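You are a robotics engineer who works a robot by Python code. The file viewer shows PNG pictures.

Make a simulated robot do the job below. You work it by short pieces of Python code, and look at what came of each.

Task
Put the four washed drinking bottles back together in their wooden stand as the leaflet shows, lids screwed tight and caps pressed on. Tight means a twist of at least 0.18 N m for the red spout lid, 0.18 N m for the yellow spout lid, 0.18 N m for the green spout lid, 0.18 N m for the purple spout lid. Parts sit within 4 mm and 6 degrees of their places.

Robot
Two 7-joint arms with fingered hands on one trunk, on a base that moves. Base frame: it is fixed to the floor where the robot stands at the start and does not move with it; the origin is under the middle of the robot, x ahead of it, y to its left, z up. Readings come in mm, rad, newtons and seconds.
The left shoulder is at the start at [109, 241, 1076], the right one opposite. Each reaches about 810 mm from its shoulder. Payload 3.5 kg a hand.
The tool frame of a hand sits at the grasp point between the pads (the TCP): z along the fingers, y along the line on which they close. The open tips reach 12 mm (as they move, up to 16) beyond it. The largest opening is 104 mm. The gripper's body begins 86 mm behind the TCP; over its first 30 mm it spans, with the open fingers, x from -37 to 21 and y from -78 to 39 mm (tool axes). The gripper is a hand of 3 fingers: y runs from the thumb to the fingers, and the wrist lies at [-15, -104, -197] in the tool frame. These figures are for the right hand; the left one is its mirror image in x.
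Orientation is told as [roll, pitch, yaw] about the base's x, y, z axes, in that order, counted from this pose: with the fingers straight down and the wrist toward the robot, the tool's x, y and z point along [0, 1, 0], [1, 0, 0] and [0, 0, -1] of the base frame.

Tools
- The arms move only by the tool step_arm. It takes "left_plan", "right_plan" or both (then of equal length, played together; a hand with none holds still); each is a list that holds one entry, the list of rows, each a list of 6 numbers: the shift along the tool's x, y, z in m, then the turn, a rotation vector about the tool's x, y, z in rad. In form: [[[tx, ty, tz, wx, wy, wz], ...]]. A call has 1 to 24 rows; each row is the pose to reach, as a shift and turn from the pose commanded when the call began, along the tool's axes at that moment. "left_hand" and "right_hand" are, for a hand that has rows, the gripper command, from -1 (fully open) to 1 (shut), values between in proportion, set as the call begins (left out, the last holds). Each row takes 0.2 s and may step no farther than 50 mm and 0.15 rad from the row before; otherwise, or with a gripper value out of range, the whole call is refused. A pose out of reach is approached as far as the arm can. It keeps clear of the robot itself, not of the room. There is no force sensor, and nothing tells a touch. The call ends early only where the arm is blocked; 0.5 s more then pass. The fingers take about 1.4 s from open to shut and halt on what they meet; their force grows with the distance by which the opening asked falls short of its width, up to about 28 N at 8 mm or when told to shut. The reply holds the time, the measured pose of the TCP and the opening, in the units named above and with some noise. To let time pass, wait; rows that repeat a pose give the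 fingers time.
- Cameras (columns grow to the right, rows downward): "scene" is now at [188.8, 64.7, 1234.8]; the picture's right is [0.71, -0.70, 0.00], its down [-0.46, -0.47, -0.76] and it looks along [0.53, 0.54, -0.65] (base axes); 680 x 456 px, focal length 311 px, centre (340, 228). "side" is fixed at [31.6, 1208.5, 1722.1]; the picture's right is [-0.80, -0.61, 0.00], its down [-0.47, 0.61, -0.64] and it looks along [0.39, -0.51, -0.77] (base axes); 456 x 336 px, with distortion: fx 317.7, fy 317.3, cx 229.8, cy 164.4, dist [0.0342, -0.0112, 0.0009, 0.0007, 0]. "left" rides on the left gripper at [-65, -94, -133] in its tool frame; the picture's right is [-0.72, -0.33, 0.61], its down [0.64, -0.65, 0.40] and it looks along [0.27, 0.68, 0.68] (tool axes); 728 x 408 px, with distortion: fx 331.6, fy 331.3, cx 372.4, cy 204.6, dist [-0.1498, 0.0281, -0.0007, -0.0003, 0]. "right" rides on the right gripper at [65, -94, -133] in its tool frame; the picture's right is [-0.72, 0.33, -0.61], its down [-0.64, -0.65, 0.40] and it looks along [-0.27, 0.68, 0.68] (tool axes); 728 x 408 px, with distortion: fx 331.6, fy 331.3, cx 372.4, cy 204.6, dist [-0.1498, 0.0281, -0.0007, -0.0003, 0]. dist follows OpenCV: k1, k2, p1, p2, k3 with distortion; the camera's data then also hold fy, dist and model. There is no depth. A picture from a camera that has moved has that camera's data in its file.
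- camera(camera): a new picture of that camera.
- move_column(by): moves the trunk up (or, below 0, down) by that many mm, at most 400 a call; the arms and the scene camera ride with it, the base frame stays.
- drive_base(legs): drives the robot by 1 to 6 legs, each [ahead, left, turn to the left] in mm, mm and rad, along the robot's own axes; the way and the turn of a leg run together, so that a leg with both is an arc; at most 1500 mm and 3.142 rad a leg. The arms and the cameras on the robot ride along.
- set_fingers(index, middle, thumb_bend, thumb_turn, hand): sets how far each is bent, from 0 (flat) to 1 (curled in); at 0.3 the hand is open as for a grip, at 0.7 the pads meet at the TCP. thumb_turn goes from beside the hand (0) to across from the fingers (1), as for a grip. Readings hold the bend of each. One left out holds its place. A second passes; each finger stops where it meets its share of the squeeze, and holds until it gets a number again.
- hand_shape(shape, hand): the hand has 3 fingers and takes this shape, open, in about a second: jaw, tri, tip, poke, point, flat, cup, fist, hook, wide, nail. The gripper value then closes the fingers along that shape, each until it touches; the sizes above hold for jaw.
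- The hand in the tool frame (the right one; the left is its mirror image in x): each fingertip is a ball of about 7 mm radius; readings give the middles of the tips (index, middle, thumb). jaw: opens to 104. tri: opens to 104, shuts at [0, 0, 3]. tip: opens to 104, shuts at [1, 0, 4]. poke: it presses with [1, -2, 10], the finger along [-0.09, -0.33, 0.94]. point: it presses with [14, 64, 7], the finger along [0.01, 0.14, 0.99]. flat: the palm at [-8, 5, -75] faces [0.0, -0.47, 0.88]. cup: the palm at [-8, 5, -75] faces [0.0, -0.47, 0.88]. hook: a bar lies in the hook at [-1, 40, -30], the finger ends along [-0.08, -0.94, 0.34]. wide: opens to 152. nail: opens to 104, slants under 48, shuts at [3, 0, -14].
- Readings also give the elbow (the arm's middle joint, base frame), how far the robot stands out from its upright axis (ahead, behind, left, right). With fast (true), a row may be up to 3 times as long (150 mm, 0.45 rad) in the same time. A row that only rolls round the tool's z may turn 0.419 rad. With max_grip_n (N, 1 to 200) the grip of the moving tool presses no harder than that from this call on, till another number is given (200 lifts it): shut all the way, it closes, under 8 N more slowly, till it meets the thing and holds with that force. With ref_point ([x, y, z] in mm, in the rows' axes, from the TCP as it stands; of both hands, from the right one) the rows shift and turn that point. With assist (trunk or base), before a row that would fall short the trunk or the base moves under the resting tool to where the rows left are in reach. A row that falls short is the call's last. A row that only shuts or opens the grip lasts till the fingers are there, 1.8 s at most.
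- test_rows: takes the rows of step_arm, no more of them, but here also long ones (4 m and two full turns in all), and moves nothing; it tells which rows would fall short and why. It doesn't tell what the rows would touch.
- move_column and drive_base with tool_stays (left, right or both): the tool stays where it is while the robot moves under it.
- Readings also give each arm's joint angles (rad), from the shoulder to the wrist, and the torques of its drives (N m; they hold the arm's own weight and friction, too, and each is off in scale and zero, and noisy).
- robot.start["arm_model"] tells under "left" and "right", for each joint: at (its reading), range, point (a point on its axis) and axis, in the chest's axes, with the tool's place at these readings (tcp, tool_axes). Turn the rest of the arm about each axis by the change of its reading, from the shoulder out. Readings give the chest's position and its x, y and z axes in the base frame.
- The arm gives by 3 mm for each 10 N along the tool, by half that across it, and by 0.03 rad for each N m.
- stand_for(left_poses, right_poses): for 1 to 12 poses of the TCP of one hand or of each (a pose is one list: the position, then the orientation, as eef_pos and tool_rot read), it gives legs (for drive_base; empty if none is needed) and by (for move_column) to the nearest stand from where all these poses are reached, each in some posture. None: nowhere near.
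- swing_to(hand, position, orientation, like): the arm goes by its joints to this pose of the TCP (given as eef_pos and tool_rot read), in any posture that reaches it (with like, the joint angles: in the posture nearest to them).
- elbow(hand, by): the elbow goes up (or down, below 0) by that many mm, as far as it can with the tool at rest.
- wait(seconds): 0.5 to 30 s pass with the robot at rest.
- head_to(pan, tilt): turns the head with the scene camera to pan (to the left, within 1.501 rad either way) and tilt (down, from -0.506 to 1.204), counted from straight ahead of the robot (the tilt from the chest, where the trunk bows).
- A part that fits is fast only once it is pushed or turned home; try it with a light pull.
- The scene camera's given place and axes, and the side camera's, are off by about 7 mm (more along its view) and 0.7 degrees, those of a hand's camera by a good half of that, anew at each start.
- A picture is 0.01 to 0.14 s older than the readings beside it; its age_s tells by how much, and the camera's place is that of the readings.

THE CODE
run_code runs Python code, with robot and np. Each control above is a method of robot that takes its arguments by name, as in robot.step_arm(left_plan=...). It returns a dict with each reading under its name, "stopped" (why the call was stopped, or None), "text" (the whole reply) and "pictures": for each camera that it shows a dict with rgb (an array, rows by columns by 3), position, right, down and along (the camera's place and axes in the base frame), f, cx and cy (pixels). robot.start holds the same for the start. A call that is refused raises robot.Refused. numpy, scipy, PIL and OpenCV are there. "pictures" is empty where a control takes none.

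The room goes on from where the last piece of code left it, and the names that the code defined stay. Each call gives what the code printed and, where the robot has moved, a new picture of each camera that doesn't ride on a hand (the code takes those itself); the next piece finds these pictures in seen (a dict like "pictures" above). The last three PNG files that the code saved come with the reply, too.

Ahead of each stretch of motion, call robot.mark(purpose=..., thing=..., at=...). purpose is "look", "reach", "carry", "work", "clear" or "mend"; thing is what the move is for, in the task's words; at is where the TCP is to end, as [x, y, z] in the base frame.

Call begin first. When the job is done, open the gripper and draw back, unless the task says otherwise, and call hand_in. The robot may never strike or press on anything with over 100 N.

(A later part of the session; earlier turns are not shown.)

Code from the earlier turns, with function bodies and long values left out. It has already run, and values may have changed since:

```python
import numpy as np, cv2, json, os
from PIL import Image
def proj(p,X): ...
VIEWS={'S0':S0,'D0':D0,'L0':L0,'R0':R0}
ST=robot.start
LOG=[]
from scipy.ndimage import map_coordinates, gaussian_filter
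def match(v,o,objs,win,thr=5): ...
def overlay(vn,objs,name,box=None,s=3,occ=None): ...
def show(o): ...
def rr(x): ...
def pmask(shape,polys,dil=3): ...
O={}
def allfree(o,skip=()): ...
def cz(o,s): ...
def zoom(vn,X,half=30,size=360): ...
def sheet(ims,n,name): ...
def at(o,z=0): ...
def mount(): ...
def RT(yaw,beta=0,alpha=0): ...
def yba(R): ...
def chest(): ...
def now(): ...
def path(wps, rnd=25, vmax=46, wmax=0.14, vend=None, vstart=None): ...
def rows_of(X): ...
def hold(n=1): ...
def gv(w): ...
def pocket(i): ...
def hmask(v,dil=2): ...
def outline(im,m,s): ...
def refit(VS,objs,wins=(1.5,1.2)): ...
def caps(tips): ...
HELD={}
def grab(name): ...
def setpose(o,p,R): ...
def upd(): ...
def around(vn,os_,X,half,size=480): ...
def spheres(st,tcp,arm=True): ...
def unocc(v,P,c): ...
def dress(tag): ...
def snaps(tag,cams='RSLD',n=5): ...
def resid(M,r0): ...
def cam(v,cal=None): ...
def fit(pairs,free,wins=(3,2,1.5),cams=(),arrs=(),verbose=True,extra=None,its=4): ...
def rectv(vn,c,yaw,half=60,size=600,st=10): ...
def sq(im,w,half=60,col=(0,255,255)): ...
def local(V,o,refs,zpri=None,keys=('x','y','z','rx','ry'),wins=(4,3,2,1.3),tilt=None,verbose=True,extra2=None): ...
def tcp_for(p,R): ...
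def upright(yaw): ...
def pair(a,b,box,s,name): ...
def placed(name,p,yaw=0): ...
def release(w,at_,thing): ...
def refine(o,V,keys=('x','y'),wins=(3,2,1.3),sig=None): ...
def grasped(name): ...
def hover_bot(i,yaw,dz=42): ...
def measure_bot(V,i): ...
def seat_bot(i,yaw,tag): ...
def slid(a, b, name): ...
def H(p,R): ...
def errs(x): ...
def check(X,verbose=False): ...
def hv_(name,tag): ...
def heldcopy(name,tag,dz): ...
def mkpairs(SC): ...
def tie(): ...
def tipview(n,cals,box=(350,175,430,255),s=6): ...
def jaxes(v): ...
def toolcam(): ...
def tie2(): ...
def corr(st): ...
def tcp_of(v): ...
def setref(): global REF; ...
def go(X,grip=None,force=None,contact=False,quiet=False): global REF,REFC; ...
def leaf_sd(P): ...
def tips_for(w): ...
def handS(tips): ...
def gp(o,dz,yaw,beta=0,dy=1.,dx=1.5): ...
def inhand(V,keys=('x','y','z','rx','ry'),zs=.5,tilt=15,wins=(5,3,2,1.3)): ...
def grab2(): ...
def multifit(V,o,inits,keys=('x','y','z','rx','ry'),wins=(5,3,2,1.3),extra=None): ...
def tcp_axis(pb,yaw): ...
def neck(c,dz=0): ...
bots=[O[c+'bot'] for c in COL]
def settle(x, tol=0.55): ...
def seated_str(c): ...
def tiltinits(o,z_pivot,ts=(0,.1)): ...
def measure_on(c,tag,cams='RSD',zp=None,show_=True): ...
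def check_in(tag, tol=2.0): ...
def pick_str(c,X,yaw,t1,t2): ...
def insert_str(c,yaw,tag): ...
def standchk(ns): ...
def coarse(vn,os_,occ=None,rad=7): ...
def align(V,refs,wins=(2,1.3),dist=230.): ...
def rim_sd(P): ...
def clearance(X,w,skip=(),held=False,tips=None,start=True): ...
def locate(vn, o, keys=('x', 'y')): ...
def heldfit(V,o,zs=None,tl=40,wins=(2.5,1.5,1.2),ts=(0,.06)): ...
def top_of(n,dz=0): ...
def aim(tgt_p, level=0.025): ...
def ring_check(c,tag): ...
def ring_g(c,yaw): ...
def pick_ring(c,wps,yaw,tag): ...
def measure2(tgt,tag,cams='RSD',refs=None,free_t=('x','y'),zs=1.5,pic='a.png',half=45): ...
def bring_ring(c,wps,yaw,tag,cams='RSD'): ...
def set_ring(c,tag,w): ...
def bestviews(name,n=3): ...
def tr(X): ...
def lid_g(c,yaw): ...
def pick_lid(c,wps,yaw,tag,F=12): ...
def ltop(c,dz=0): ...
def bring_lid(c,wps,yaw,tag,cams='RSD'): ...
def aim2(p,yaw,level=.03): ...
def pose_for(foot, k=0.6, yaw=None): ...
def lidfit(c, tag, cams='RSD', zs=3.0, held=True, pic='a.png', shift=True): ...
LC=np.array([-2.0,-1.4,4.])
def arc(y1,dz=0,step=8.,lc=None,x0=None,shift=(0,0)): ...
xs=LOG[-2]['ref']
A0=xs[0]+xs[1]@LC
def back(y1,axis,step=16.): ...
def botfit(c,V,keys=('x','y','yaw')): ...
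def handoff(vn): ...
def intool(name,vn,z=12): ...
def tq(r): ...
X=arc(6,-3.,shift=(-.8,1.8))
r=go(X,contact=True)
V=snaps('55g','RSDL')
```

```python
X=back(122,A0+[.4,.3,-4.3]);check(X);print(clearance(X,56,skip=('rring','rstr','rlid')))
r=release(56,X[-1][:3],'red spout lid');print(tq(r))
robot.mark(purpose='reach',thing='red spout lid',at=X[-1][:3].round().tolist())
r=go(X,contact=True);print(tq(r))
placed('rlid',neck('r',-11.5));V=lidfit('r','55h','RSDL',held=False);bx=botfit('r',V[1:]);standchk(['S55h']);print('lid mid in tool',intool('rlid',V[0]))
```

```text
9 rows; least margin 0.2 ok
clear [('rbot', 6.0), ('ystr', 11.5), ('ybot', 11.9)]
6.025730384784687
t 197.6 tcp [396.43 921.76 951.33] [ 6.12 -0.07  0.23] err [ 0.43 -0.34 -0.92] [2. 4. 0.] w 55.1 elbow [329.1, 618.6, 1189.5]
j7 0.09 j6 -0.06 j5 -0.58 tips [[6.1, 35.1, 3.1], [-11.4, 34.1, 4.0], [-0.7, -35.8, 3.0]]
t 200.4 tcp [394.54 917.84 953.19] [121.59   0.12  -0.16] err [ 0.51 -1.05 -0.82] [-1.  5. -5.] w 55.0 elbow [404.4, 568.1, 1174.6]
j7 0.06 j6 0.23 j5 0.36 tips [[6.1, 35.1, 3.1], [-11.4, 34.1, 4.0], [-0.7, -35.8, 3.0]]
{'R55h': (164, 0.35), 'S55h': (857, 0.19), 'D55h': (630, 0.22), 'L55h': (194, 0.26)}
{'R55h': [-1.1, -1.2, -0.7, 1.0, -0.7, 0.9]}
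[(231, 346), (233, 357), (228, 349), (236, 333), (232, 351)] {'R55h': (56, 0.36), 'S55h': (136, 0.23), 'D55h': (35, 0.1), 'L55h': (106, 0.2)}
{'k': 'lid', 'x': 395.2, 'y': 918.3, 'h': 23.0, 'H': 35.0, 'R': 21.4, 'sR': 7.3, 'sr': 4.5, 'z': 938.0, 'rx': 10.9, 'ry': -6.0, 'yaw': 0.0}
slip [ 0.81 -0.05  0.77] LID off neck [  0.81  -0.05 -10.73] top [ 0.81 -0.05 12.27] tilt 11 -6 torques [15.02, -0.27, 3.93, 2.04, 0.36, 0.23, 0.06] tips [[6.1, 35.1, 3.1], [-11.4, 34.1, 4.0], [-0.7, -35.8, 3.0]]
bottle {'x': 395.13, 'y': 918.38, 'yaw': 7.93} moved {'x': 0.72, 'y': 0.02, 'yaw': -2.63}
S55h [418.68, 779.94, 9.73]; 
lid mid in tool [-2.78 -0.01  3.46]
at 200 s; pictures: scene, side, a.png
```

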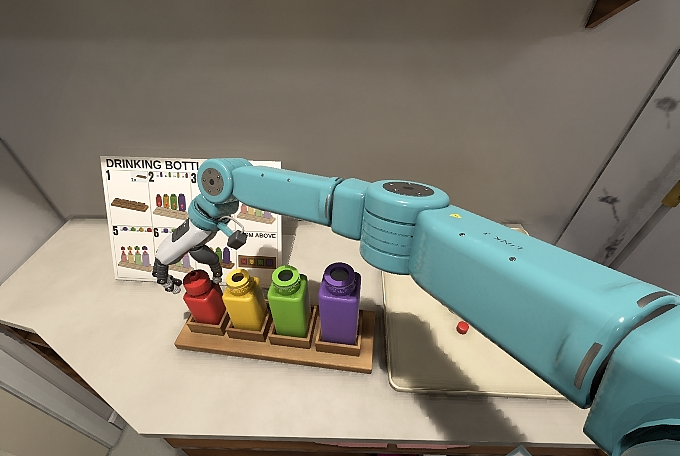

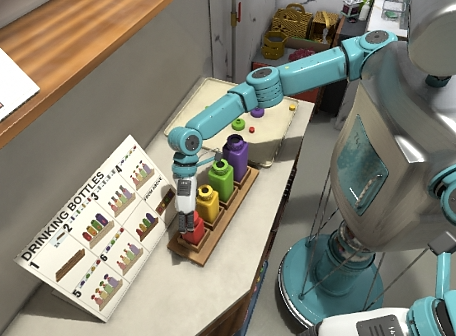

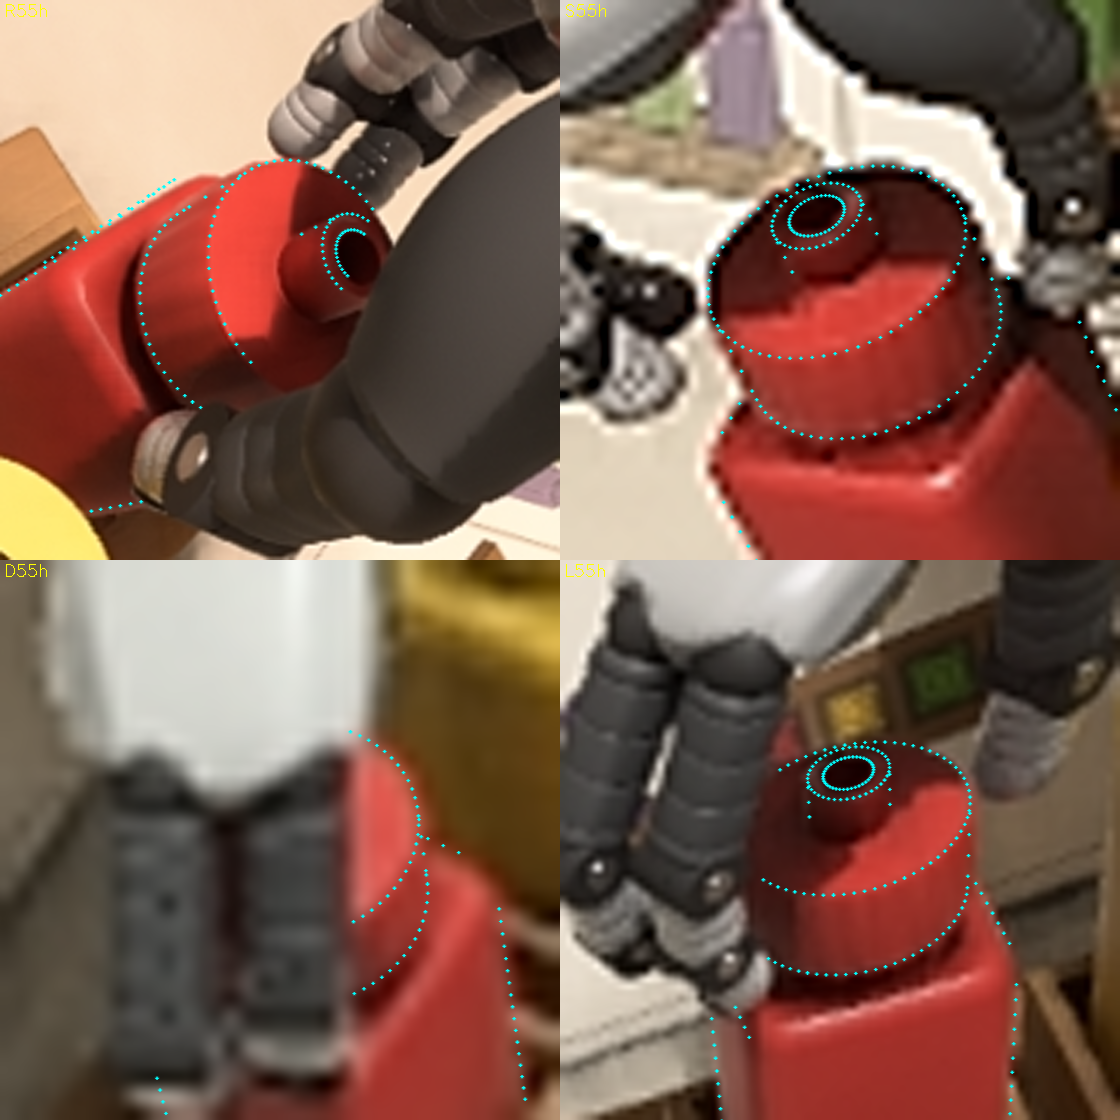

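```python
def ribs(vn,o,zs=np.linspace(6,19,14),ph=np.radians(np.arange(-110,40,.5))):
    v=VIEWS[vn];ow=v.pop('own',None);q=cam(v)
    if ow is not None: v['own']=ow
    p,R=now();c=HELD['p']
    P=np.array([[c+[(o['R']+.3)*np.cos(a),(o['R']+.3)*np.sin(a),-z] for a in ph] for z in zs]).reshape(-1,3)@R.T+p;uv=proj(q,P)
    return np.stack([map_coordinates(v['rgb'][...,k].astype(float),[uv[:,1],uv[:,0]],order=1) for k in range(3)],-1).reshape(len(zs),len(ph),3)
RB=[]
def ribpic(name='b.png'):
    rows=[]
    for a in RB[-8:]:
        g=a.sum(-1);g=g/gaussian_filter(g,(3,12))
        rows+=[cv2.resize(a.clip(0,255).astype(np.uint8),(1200,50)),np.repeat(cv2.resize((128+(gaussian_filter(g,(3,.7))-1)*1400).clip(0,255).astype(np.uint8),(1200,60))[...,None],3,2),np.zeros((8,1200,3),np.uint8)]
    Image.fromarray(np.vstack(rows)).save(name)
def standnow(vn):
    st=dict(O['stand']);ow=VIEWS[vn].pop('own',None);fit([(vn,st,[st]+bots)],[(st,k) for k in['x','y','yaw']],wins=(3,2,1.3),verbose=False);return np.array([st['x'],st['y'],st['yaw']])
robot.mark(purpose='work',thing='red spout lid',at=hold()[0][:3].round().tolist())
r=go(hold(),grip=1,force=12,contact=True);print(tq(r));grab('rlid');HELD['p'][:2]=LC[:2];HELD.pop('Dm',None)
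V=snaps('56a','RS');RB.append(ribs(V[0],O['rlid']));s0=standnow(V[1])
for k,y in enumerate((83,44,6)):
    X=arc(y,-.5,shift=(-.3,.6));r=go(X,contact=True);V=snaps('56'+'bcd'[k],'RS');RB.append(ribs(V[0],O['rlid']));s=standnow(V[1]);print(tq(r),'stand',s-s0)
    if abs(r['right_joint torques'][6]-.05)>.15 or abs(s[2]-s0[2])>.3: break
ribpic()
```

```text
t 201.8 tcp [394.47 917.81 953.35] [121.62   0.11  -0.19] err [ 0.44 -1.08 -0.66] [ 0.  5. -5.] w 37.9 elbow [403.2, 566.5, 1178.7]
j7 0.09 j6 0.27 j5 0.44 tips [[5.2, 26.2, 3.5], [-11.5, 25.7, 4.0], [-0.4, -27.6, 2.6]]
t 203.2 tcp [393.38 920.33 953.01] [83.25 -0.16 -0.16] err [-0.63 -0.43 -0.35] [ 3. -2.  3.] w 38.6 elbow [430.8, 540.7, 1192.5]
j7 0.09 j6 0.32 j5 -0.18 tips [[5.2, 26.2, 3.5], [-11.5, 25.7, 4.0], [-0.4, -27.6, 2.6]] stand [-0.01  0.01 -0.02]
t 204.7 tcp [395.28 921.55 953.85] [44.    0.06 -0.12] err [ 0.23 -0.48  1.43] [ 4. -0. -1.] w 38.3 elbow [402.5, 570.9, 1191.6]
j7 0.03 j6 -0.12 j5 -0.44 tips [[5.2, 26.2, 3.5], [-11.5, 25.7, 4.0], [-0.4, -27.6, 2.6]] stand [ 0.15  0.13 -0.04]
t 206.1 tcp [397.23 921.17 951.81] [5.86 0.19 0.36] err [ 0.88 -1.24  0.33] [ 5.  6. -2.] w 38.2 elbow [330.5, 621.8, 1190.6]
j7 0.12 j6 -0.26 j5 -0.27 tips [[5.2, 26.2, 3.5], [-11.5, 25.7, 4.0], [-0.4, -27.6, 2.6]] stand [ 0.35 -0.04 -0.06]
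at 206 s; pictures: scene, side, b.png
```

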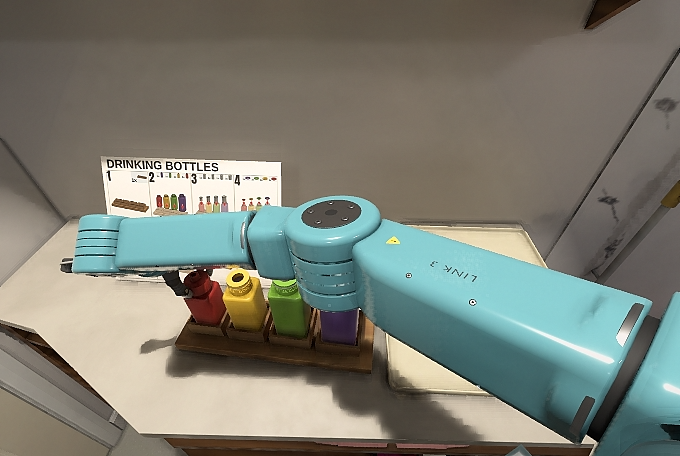

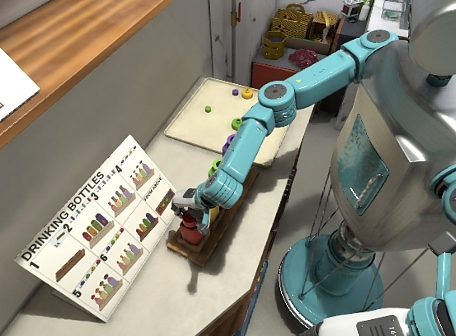

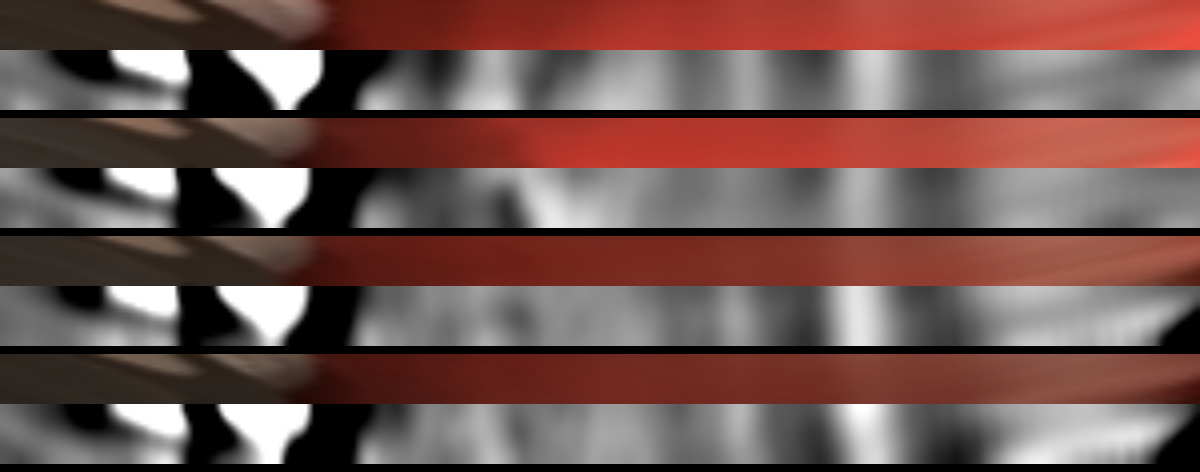

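```python
X=back(122,A0+[.7,.3,-5.0]);check(X)
r=release(54,X[-1][:3],'red spout lid');print(tq(r))
robot.mark(purpose='reach',thing='red spout lid',at=X[-1][:3].round().tolist())
r=go(X,contact=True);print(tq(r))
placed('rlid',neck('r',-11.5));V=lidfit('r','57','RSDL',held=False);bx=botfit('r',V[1:]);standchk(['S57']);print('lid mid in tool',intool('rlid',V[0]))
```

```text
9 rows; least margin 0.2 ok
t 207.2 tcp [396.45 921.25 952.09] [6.13 0.02 0.31] err [ 0.1  -1.15  0.61] [2. 4. 2.] w 51.7 elbow [330.5, 621.8, 1190.6]
j7 0.11 j6 -0.08 j5 -0.54 tips [[6.6, 33.5, 3.1], [-11.0, 34.1, 3.5], [0.2, -35.2, 2.7]]
t 209.4 tcp [393.8  918.75 952.54] [122.24   0.12  -0.44] err [-0.53 -0.15 -0.76] [4. 7. 6.] w 53.8 elbow [402.3, 569.7, 1179.7]
j7 0.12 j6 0.24 j5 0.29 tips [[5.9, 33.6, 4.0], [-11.0, 34.1, 3.5], [0.2, -35.2, 2.7]]
{'R57': (173, 0.4), 'S57': (850, 0.19), 'D57': (632, 0.21), 'L57': (188, 0.28)}
{'R57': [-1.1, -1.0, -0.8, 0.6, -1.0, 1.5]}
[(236, 368), (239, 381), (233, 362), (241, 339), (237, 370)] {'R57': (54, 0.3), 'S57': (144, 0.18), 'D57': (31, 0.1), 'L57': (110, 0.28)}
{'k': 'lid', 'x': 395.1, 'y': 918.3, 'h': 23.0, 'H': 35.0, 'R': 21.4, 'sR': 7.3, 'sr': 4.5, 'z': 937.1, 'rx': 13.7, 'ry': -6.8, 'yaw': 0.0}
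slip [ 0.67 -0.08 -0.12] LID off neck [  0.67  -0.08 -11.62] top [ 0.67 -0.08 11.38] tilt 14 -7 torques [15.56, -1.14, 3.82, 1.62, 0.29, 0.24, 0.12] tips [[5.9, 33.6, 4.0], [-11.0, 34.1, 3.5], [0.2, -35.2, 2.7]]
bottle {'x': 395.09, 'y': 918.41, 'yaw': 7.59} moved {'x': 0.67, 'y': 0.05, 'yaw': -2.97}
S57 [418.79, 779.95, 9.73]; 
lid mid in tool [-2.76 -0.87  3.57]
at 209 s; pictures: scene, side, a.png
```

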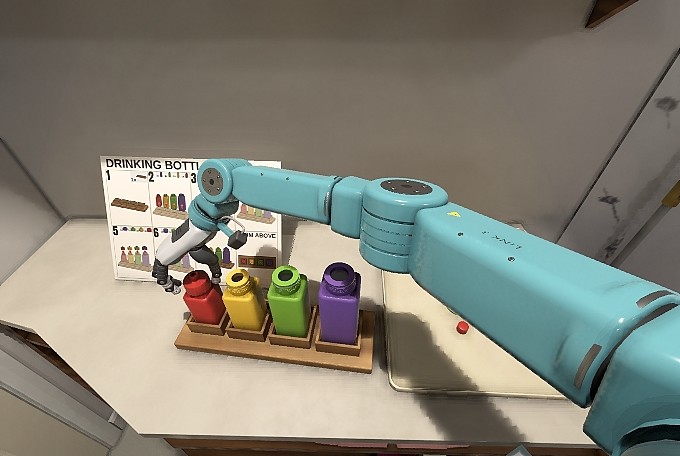

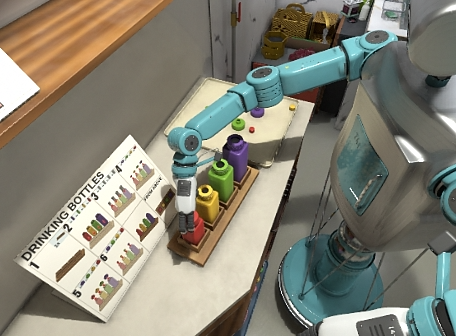

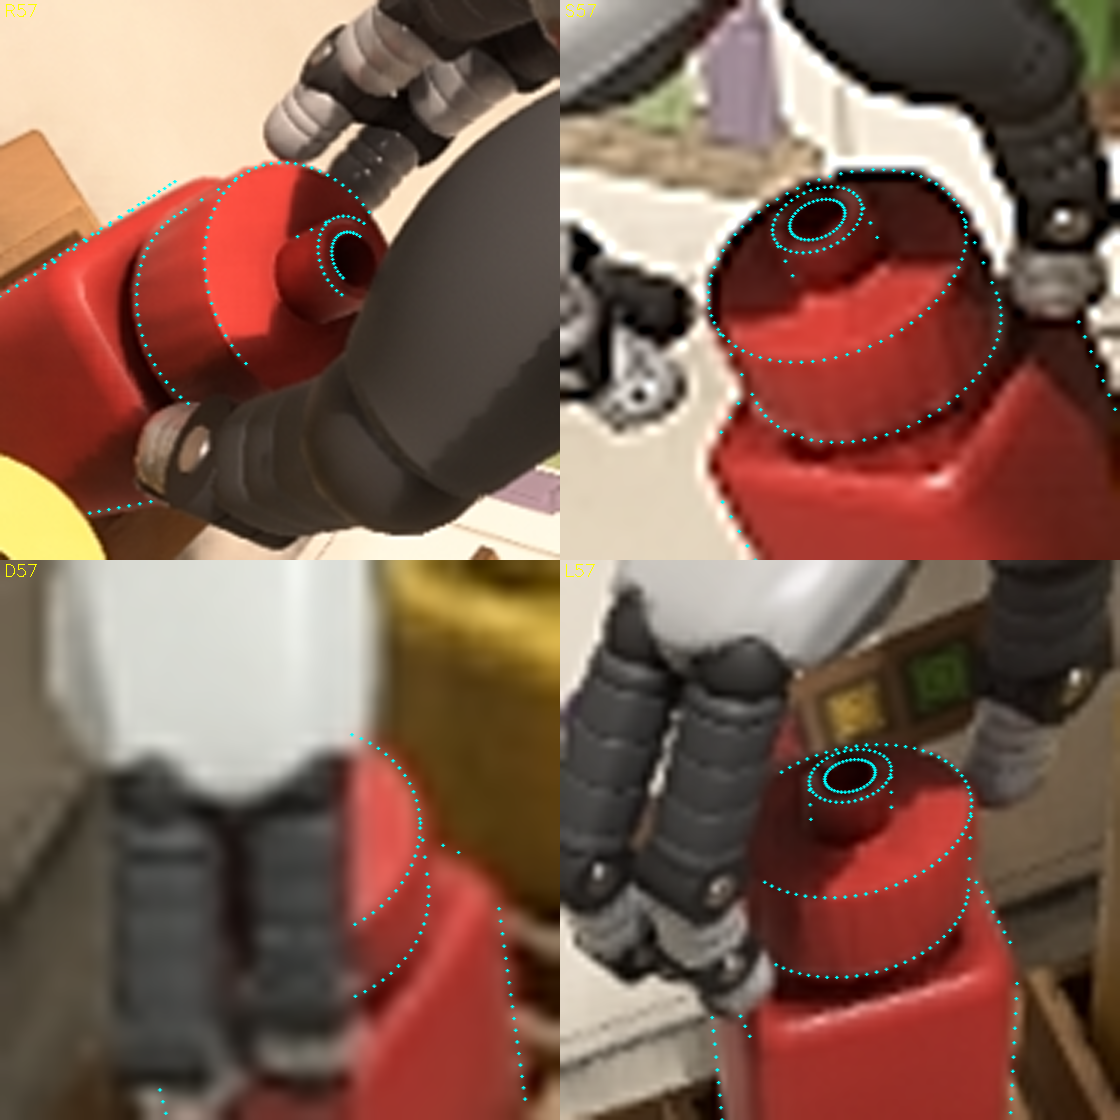

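```python
def ribphase(a):
    g=a.sum(-1).mean(0);g=g/gaussian_filter(g,10)-1;ph=np.arange(-110,40,.5);m=np.exp(-((ph+12)/16)**2);z=(g*m*np.exp(-2j*np.pi*ph/15)).sum();return round(float(-np.angle(z)*15/2/np.pi),1),round(float(abs(z)),2)
print([ribphase(a) for a in RB]);RB=[]
robot.mark(purpose='work',thing='red spout lid',at=hold()[0][:3].round().tolist())
r=go(hold(),grip=1,force=12,contact=True);print(tq(r));grab('rlid');HELD['p'][:2]=LC[:2];HELD.pop('Dm',None)
V=snaps('58a','RS');RB.append(ribs(V[0],O['rlid']));s0=standnow(V[1]);print(ribphase(RB[-1]))
for k,y in enumerate((83,44,6)):
    X=arc(y,-.5,shift=(-.3,.6));r=go(X,contact=True);V=snaps('58'+'bcd'[k],'RS');RB.append(ribs(V[0],O['rlid']));s=standnow(V[1]);print(tq(r),'stand',s-s0,ribphase(RB[-1]))
    dp=(ribphase(RB[-1])[0]-ribphase(RB[0])[0]+7.5)%15-7.5
    if abs(r['right_joint torques'][6]-.07)>.13 or abs(s[2]-s0[2])>.3 or abs(dp)>3: break
ribpic()
```

```text
[(-1.4, 0.77), (-2.7, 0.46), (-2.8, 0.92), (-2.1, 0.94)]
t 210.8 tcp [394.56 917.71 953.26] [122.07   0.08  -0.25] err [ 0.23 -1.19 -0.03] [1. 5. 3.] w 38.2 elbow [402.3, 569.7, 1179.7]
j7 0.15 j6 0.40 j5 0.42 tips [[5.8, 24.8, 4.2], [-11.5, 24.9, 4.4], [-0.2, -27.7, 3.3]]
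(-3.5, 0.56)
t 212.3 tcp [394.83 921.04 951.5 ] [82.91 -0.    0.1 ] err [ 0.55  0.28 -1.14] [-1.  2. -3.] w 36.4 elbow [432.3, 542.4, 1199.4]
j7 0.15 j6 0.46 j5 -0.26 tips [[5.8, 24.8, 4.2], [-11.5, 24.9, 4.4], [-0.8, -28.5, 2.6]] stand [ 0.05 -0.05  0.01] (-6.2, 0.41)
t 213.7 tcp [395.89 920.77 951.02] [44.15  0.02  0.21] err [ 0.58 -1.25 -0.67] [-0.  3.  2.] w 36.4 elbow [402.5, 575.1, 1200.6]
j7 0.09 j6 -0.01 j5 -0.57 tips [[5.8, 24.8, 4.2], [-11.5, 24.9, 4.4], [-1.1, -27.8, 2.9]] stand [ 0.06  0.07 -0.02] (-5.7, 0.73)
t 215.1 tcp [397.45 921.92 951.28] [ 6.1  -0.26  0.02] err [ 0.8  -0.49  0.5 ] [-3. -1.  2.] w 36.5 elbow [327.8, 618.5, 1186.4]
j7 0.11 j6 -0.23 j5 -0.59 tips [[5.8, 24.8, 4.2], [-11.5, 24.9, 4.4], [-1.1, -27.8, 2.9]] stand [ 0.22 -0.08 -0.07] (-6.1, 0.85)
at 215 s; pictures: scene, side, b.png
```

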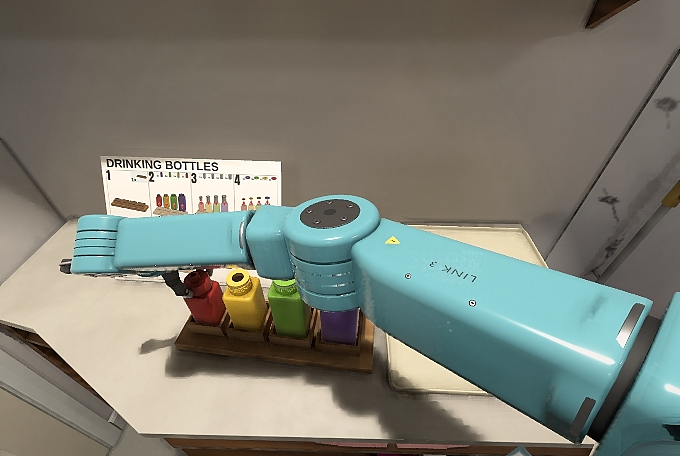

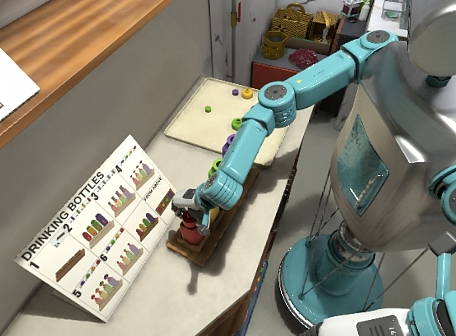

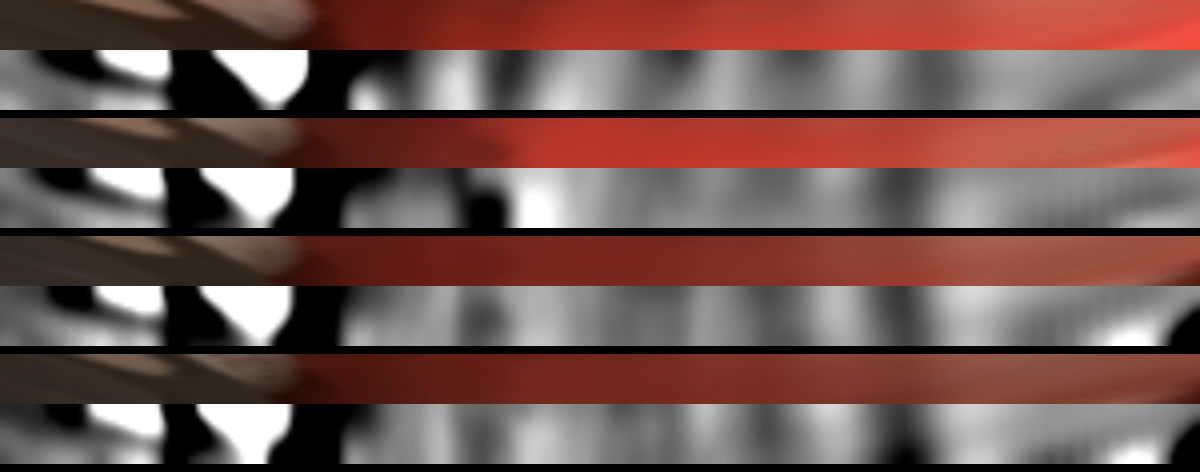

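```python
X=back(122,A0+[.7,.3,-6.0]);check(X)
r=release(54,X[-1][:3],'red spout lid');print(tq(r))
robot.mark(purpose='reach',thing='red spout lid',at=X[-1][:3].round().tolist())
r=go(X,contact=True);print(tq(r))
placed('rlid',neck('r',-12.3));V=lidfit('r','59','RSDL',held=False);bx=botfit('r',V[1:]);standchk(['S59']);print('lid mid in tool',intool('rlid',V[0]))
```

```text
9 rows; least margin 0.2 ok
t 216.9 tcp [396.29 922.21 950.58] [ 6.15 -0.32 -0.06] err [-0.36 -0.21 -0.19] [-4. -3.  3.] w 53.0 elbow [329.7, 623.1, 1189.9]
j7 0.04 j6 -0.05 j5 -0.52 tips [[6.3, 33.8, 4.8], [-10.8, 34.3, 4.1], [-0.4, -34.6, 3.2]]
t 219.3 tcp [393.35 919.48 952.38] [121.78   0.17  -0.25] err [-0.98  0.59  0.07] [ 0.  6. -2.] w 53.1 elbow [402.7, 565.2, 1178.7]
j7 0.13 j6 0.41 j5 0.29 tips [[6.3, 33.8, 4.8], [-10.8, 34.3, 4.1], [-0.4, -34.6, 3.2]]
{'R59': (147, 0.36), 'S59': (857, 0.2), 'D59': (623, 0.22), 'L59': (191, 0.28)}
{'R59': [-2.1, -0.5, -1.0, 0.3, -1.6, 0.2]}
[(218, 361), (214, 375), (213, 360), (226, 344), (214, 363)] {'R59': (57, 0.27), 'S59': (137, 0.34), 'D59': (30, 0.18), 'L59': (120, 0.22)}
{'k': 'lid', 'x': 395.3, 'y': 918.1, 'h': 23.0, 'H': 35.0, 'R': 21.4, 'sR': 7.3, 'sr': 4.5, 'z': 935.8, 'rx': 13.2, 'ry': -7.6, 'yaw': 0.0}
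slip [ 0.84 -0.21 -0.65] LID off neck [  0.84  -0.21 -12.95] top [ 0.84 -0.21 10.05] tilt 13 -8 torques [14.81, -0.3, 3.69, 2.3, 0.29, 0.41, 0.13] tips [[6.3, 33.8, 4.8], [-10.8, 34.3, 4.1], [-0.4, -34.6, 3.2]]
bottle {'x': 394.99, 'y': 918.38, 'yaw': 7.41} moved {'x': 0.57, 'y': 0.03, 'yaw': -3.15}
S59 [418.8, 779.94, 9.73]; 
lid mid in tool [-3.3  -1.01  4.05]
at 219 s; pictures: scene, side, a.png
```

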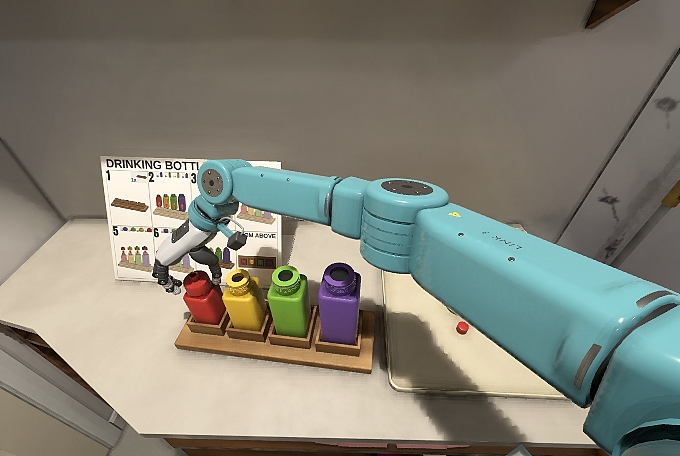

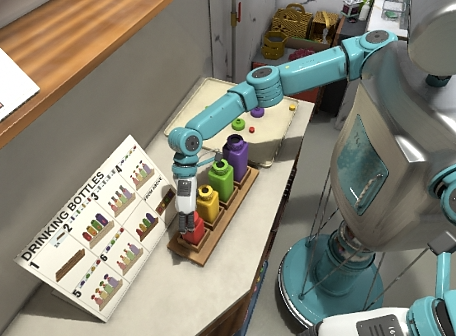

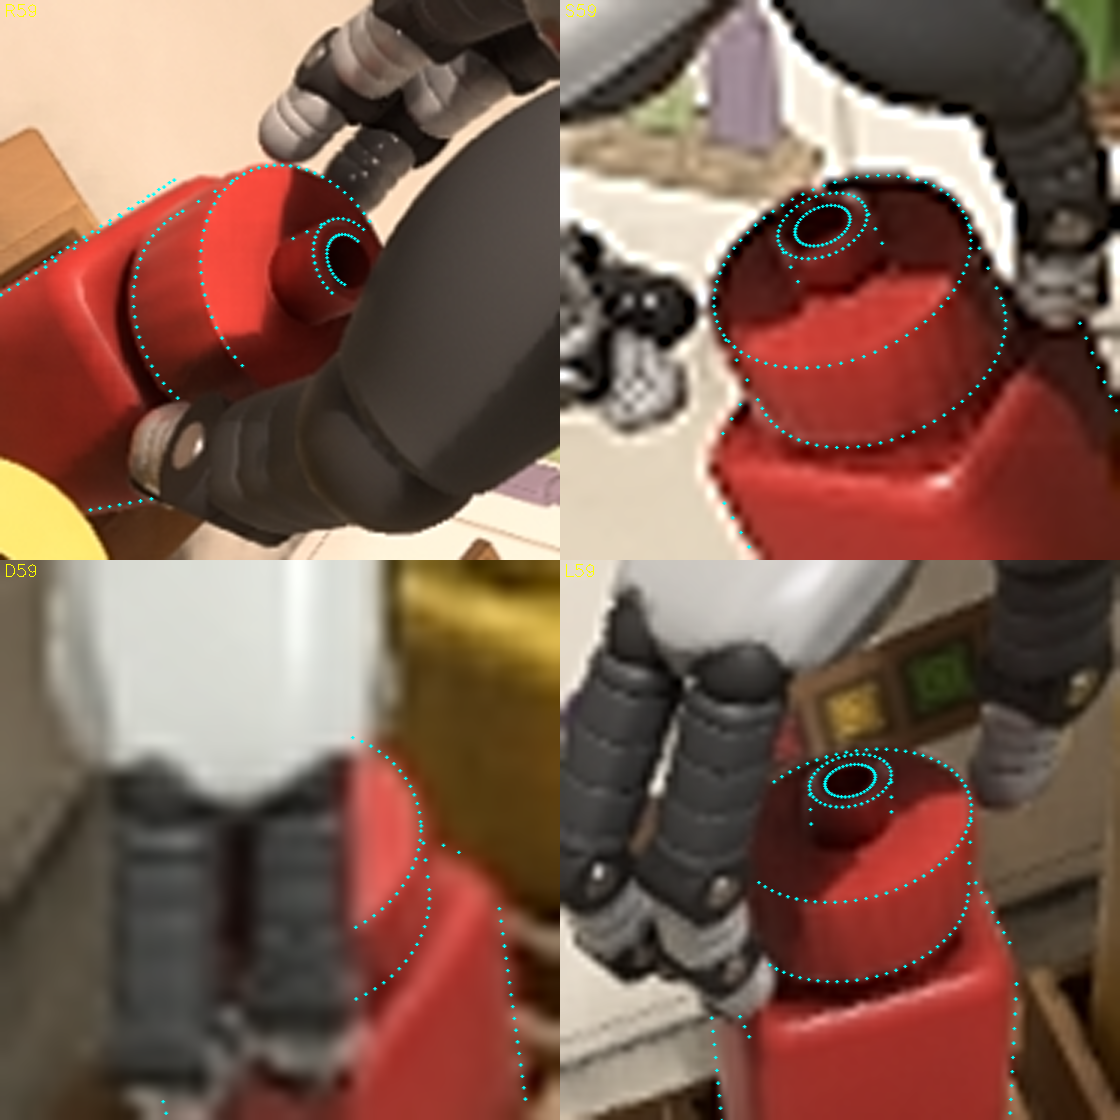

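```python
RB=[]
robot.mark(purpose='work',thing='red spout lid',at=hold()[0][:3].round().tolist())
r=go(hold(),grip=1,force=12,contact=True);print(tq(r));grab('rlid');HELD['p'][:2]=LC[:2];HELD.pop('Dm',None)
V=snaps('60a','RS');RB.append(ribs(V[0],O['rlid']));s0=standnow(V[1]);print(ribphase(RB[-1]))
for k,y in enumerate((98,66,36,6)):
    X=arc(y,-.45,shift=(-.25,.45));r=go(X,contact=True);V=snaps('60'+'bcde'[k],'RS');RB.append(ribs(V[0],O['rlid']));s=standnow(V[1]);print(tq(r),'stand',s-s0,ribphase(RB[-1]))
    dp=(ribphase(RB[-1])[0]-ribphase(RB[-2])[0]+7.5)%15-7.5
    if abs(r['right_joint torques'][6]-.07)>.13 or abs(s[2]-s0[2])>.3 or abs(dp)>3.2: break
ribpic()
```

```text
t 220.8 tcp [394.24 919.55 951.11] [121.63   0.11  -0.11] err [-0.09  0.66 -1.21] [-1.  4. -4.] w 36.3 elbow [402.7, 565.2, 1178.7]
j7 0.05 j6 0.34 j5 0.40 tips [[6.2, 23.5, 4.5], [-11.7, 25.0, 4.2], [0.4, -28.1, 2.8]]
(-0.0, 0.82)
t 221.8 tcp [394.94 919.79 953.29] [98.09  0.1   0.15] err [ 0.82 -0.4   1.46] [-3.  3.  1.] w 35.6 elbow [425.4, 539.9, 1191.1]
j7 0.07 j6 0.34 j5 -0.05 tips [[6.2, 23.5, 4.5], [-11.7, 25.0, 4.2], [0.4, -28.1, 2.8]] stand [ 0.03 -0.13  0.01] (-2.3, 0.6)
t 223.4 tcp [393.71 921.58 951.71] [65.96  0.04  0.07] err [-0.85  0.14  0.65] [ 0.  2. -2.] w 35.6 elbow [423.5, 551.4, 1198.6]
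j7 0.08 j6 -0.11 j5 -0.37 tips [[6.2, 22.8, 3.7], [-11.7, 25.0, 4.2], [0.4, -28.1, 2.8]] stand [-0.01 -0.01  0.01] (-2.6, 0.35)
t 224.7 tcp [395.13 920.98 950.7 ] [35.91 -0.17 -0.1 ] err [-0.37 -1.21  0.44] [ 1. -3. -2.] w 37.2 elbow [391.2, 581.1, 1201.2]
j7 0.09 j6 -0.26 j5 -0.50 tips [[7.1, 24.8, 3.0], [-11.8, 24.7, 4.1], [0.4, -28.1, 2.8]] stand [ 0.06 -0.05 -0.  ] (-1.4, 1.01)
t 225.9 tcp [396.48 923.49 951.3 ] [6.35 0.15 0.16] err [-0.09  1.07  1.79] [4. 2. 6.] w 37.3 elbow [332.2, 621.0, 1187.9]
j7 0.17 j6 -0.73 j5 -0.37 tips [[5.8, 23.5, 3.9], [-10.7, 25.7, 3.8], [-2.6, -28.3, 1.4]] stand [ 0.2  -0.17 -0.08] (-1.0, 0.85)
at 226 s; pictures: scene, side, b.png
```

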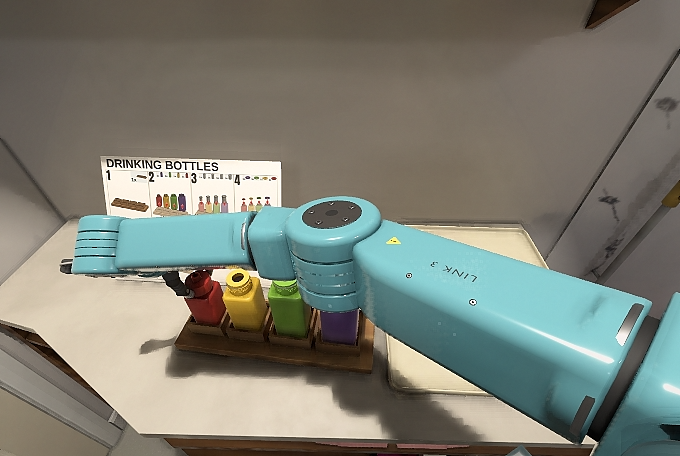

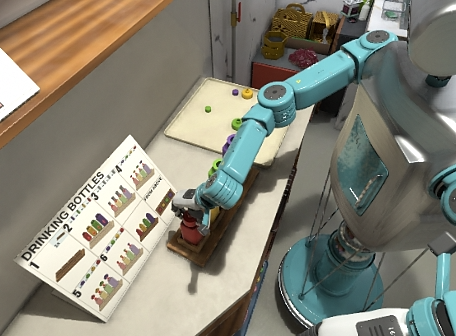

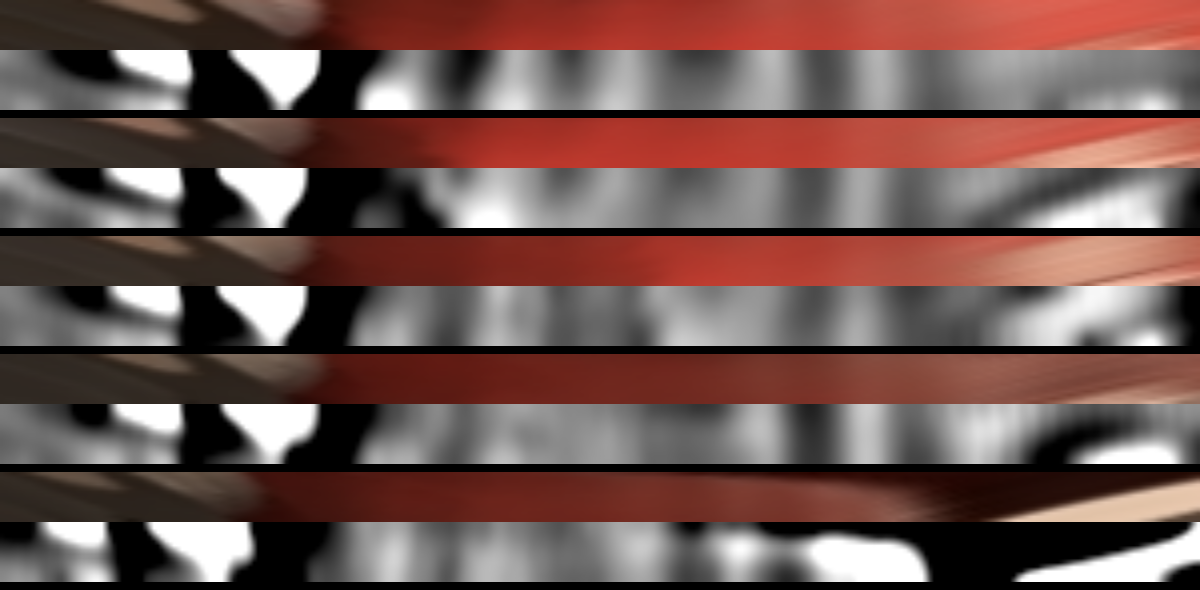

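```python
V=snaps('60f','RSDL')
sheet([around(n,[O['rbot']],neck('r',-10),60,500) for n in ['R60d','R60e','R60f','S60d','S60f','L60f']],3,'a.png')
bx=botfit('r',['R60f','S60f','L60f'],keys=('x','y','yaw','rx','ry'))
```

```text
bottle {'x': 393.95, 'y': 919.14, 'yaw': 8.29, 'rx': 21.53, 'ry': 17.17} moved {'x': -0.46, 'y': 0.78, 'yaw': -2.27, 'rx': 21.53, 'ry': 17.17}
at 226 s; pictures: a.png
```

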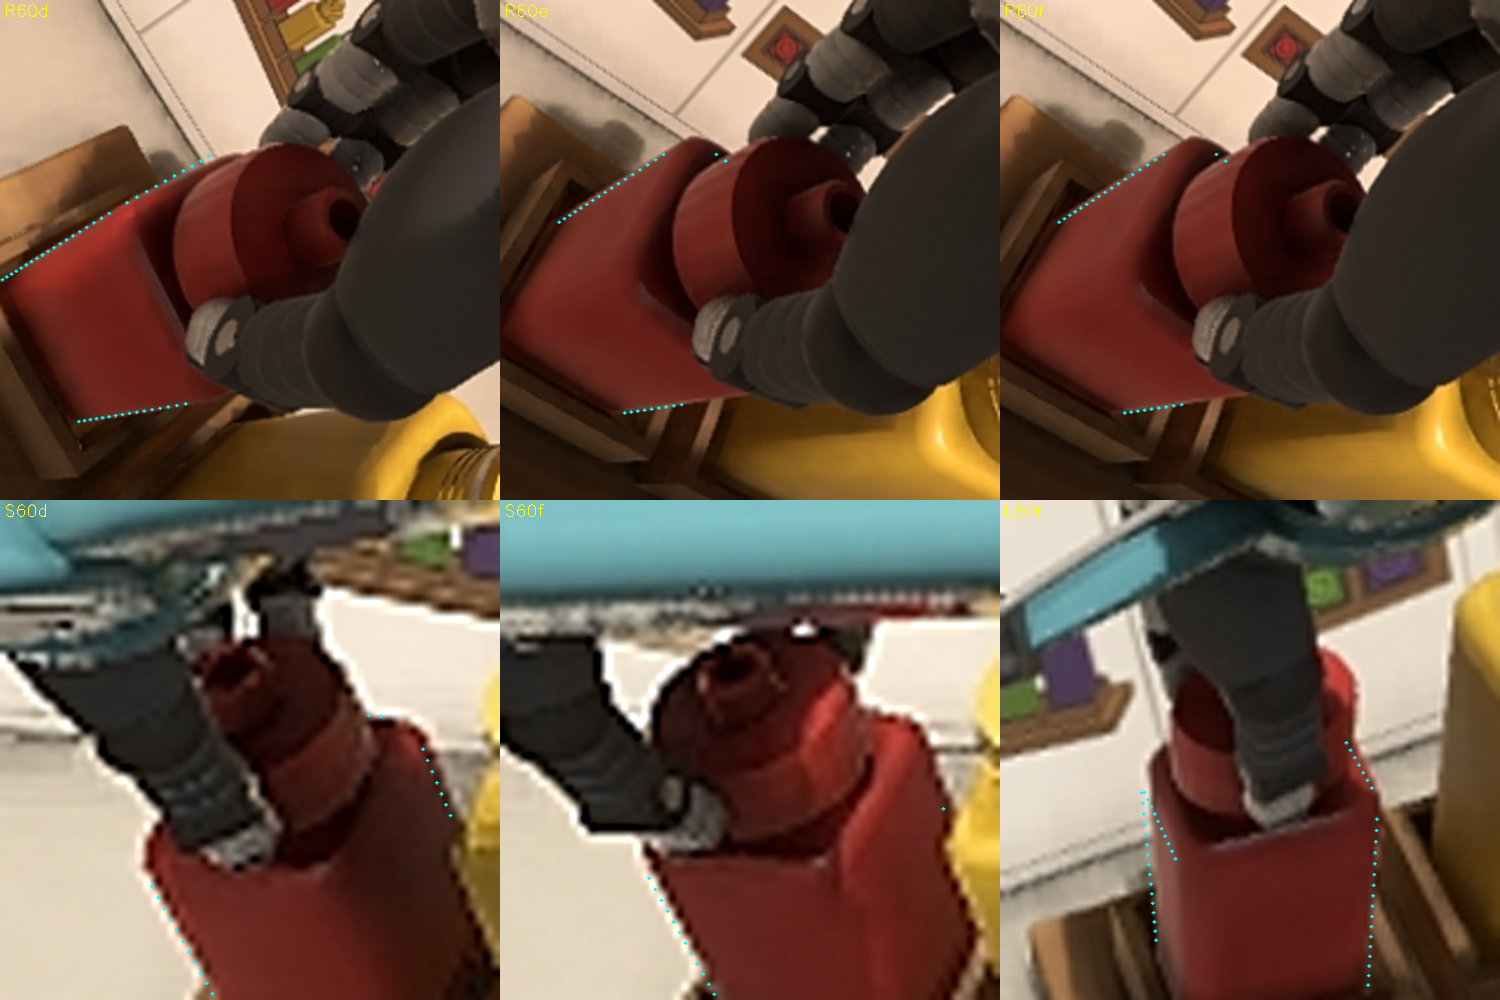

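```python
TQ='right_joint torques'
def wrench(st,base,pt=None):
    ps,As=jaxes({'st':st});p=np.array(st['right_eef_pos'],float) if pt is None else pt
    J=np.c_[np.cross(As,(p-ps)/1000),As];sd=np.array([.5,.5,.35,.3,.06,.07,.04]);pr=np.array([10,10,10,.12,.12,1.])
    A=np.vstack([J/sd[:,None],np.diag(1/pr)]);b=np.r_[(np.array(st[TQ])-base)/sd,np.zeros(6)];C=np.linalg.inv(A.T@A);w=C@A.T@b
    return w,np.sqrt(np.diag(C))
L6=[l for l in LOG if 'right_tool_rot' in l and l.get('t',0)>186 and abs(np.degrees(l['right_tool_rot'][2])-6)<2]
base=np.mean([l[TQ] for l in L6 if l['right_grip_width']>48],0)
for l in L6:
    w,s=wrench(l,base);print(l['t'],l['right_grip_width'],l[TQ],'F',w[:3].round(1),'T',w[3:].round(2))
print(s)
```

```text
188.0 37.5 [11.43, -1.48, 2.71, 0.68, -0.01, -0.47, 0.03] F [-0.7 -1.9 -2.9] T [-0.   -0.   -0.08]
189.3 56.4 [13.62, -2.25, 2.87, 1.18, -0.52, -0.08, 0.03] F [-0.5 -0.2  0.3] T [-0.   -0.04  0.03]
196.2 37.7 [10.43, -2.05, 2.63, 1.0, 0.14, -0.32, -0.01] F [-1.2 -1.4 -4.2] T [-0.01 -0.05 -0.04]
197.6 55.1 [14.29, -1.34, 2.75, 1.17, -0.58, -0.06, 0.09] F [ 0.1 -0.   0.5] T [ 0.01  0.02 -0.01]
206.1 38.2 [12.2, -1.31, 2.86, 0.73, -0.27, -0.26, 0.12] F [-0.  -0.6 -2.2] T [-0.    0.   -0.12]
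207.2 51.7 [13.68, -1.5, 3.18, 1.02, -0.54, -0.08, 0.11] F [0.  0.  0.1] T [ 0.01  0.02 -0.05]
215.1 36.5 [13.21, -1.2, 2.95, 0.83, -0.59, -0.23, 0.11] F [ 0.5 -0.4 -0.5] T [ 0.01 -0.03 -0.07]
216.9 53.0 [13.33, -1.71, 2.92, 0.66, -0.52, -0.05, 0.04] F [ 0.4  0.2 -0.9] T [-0.01  0.01  0.02]
225.9 37.3 [11.88, -0.7, 2.35, -0.18, -0.37, -0.73, 0.17] F [ 1.1 -2.  -2.7] T [-0.02 -0.04 -0.26]
[0.54 0.7  0.86 0.12 0.1  0.08]
at 226 s; pictures: none, as the robot has not moved
```

```python
X=arc(-4,0,step=3.4);check(X)
r=go(X,grip=1,force=18,contact=True);V=snaps('60g','RSL');RB.append(ribs(V[0],O['rlid']));s=standnow(V[1]);print(tq(r),'stand',s-s0,ribphase(RB[-1]))
w,s_=wrench(r,base);print(r[TQ],w.round(2))
sheet([around(n,[O['rbot']],neck('r',-10),60,500) for n in ['R60f','S60f','L60f']+V],3,'a.png');ribpic()
```

```text
3 rows; least margin 0.0 ok
t 227.0 tcp [397.32 922.16 950.59] [-3.09 -0.04 -0.06] err [ 0.39 -0.06  1.24] [ 1. -2. 16.] w 34.6 elbow [298.1, 636.7, 1190.7]
j7 0.37 j6 -1.13 j5 0.07 tips [[7.0, 21.9, 4.6], [-10.7, 25.7, 3.8], [-3.2, -26.6, 3.0]] stand [ 0.16 -0.23 -0.02] (-0.6, 0.87)
[10.87, -1.01, 1.37, 0.69, 0.07, -1.13, 0.37] [-1.25 -3.57 -3.42  0.01 -0.18 -0.56]
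at 227 s; pictures: scene, side, a.png, b.png
```

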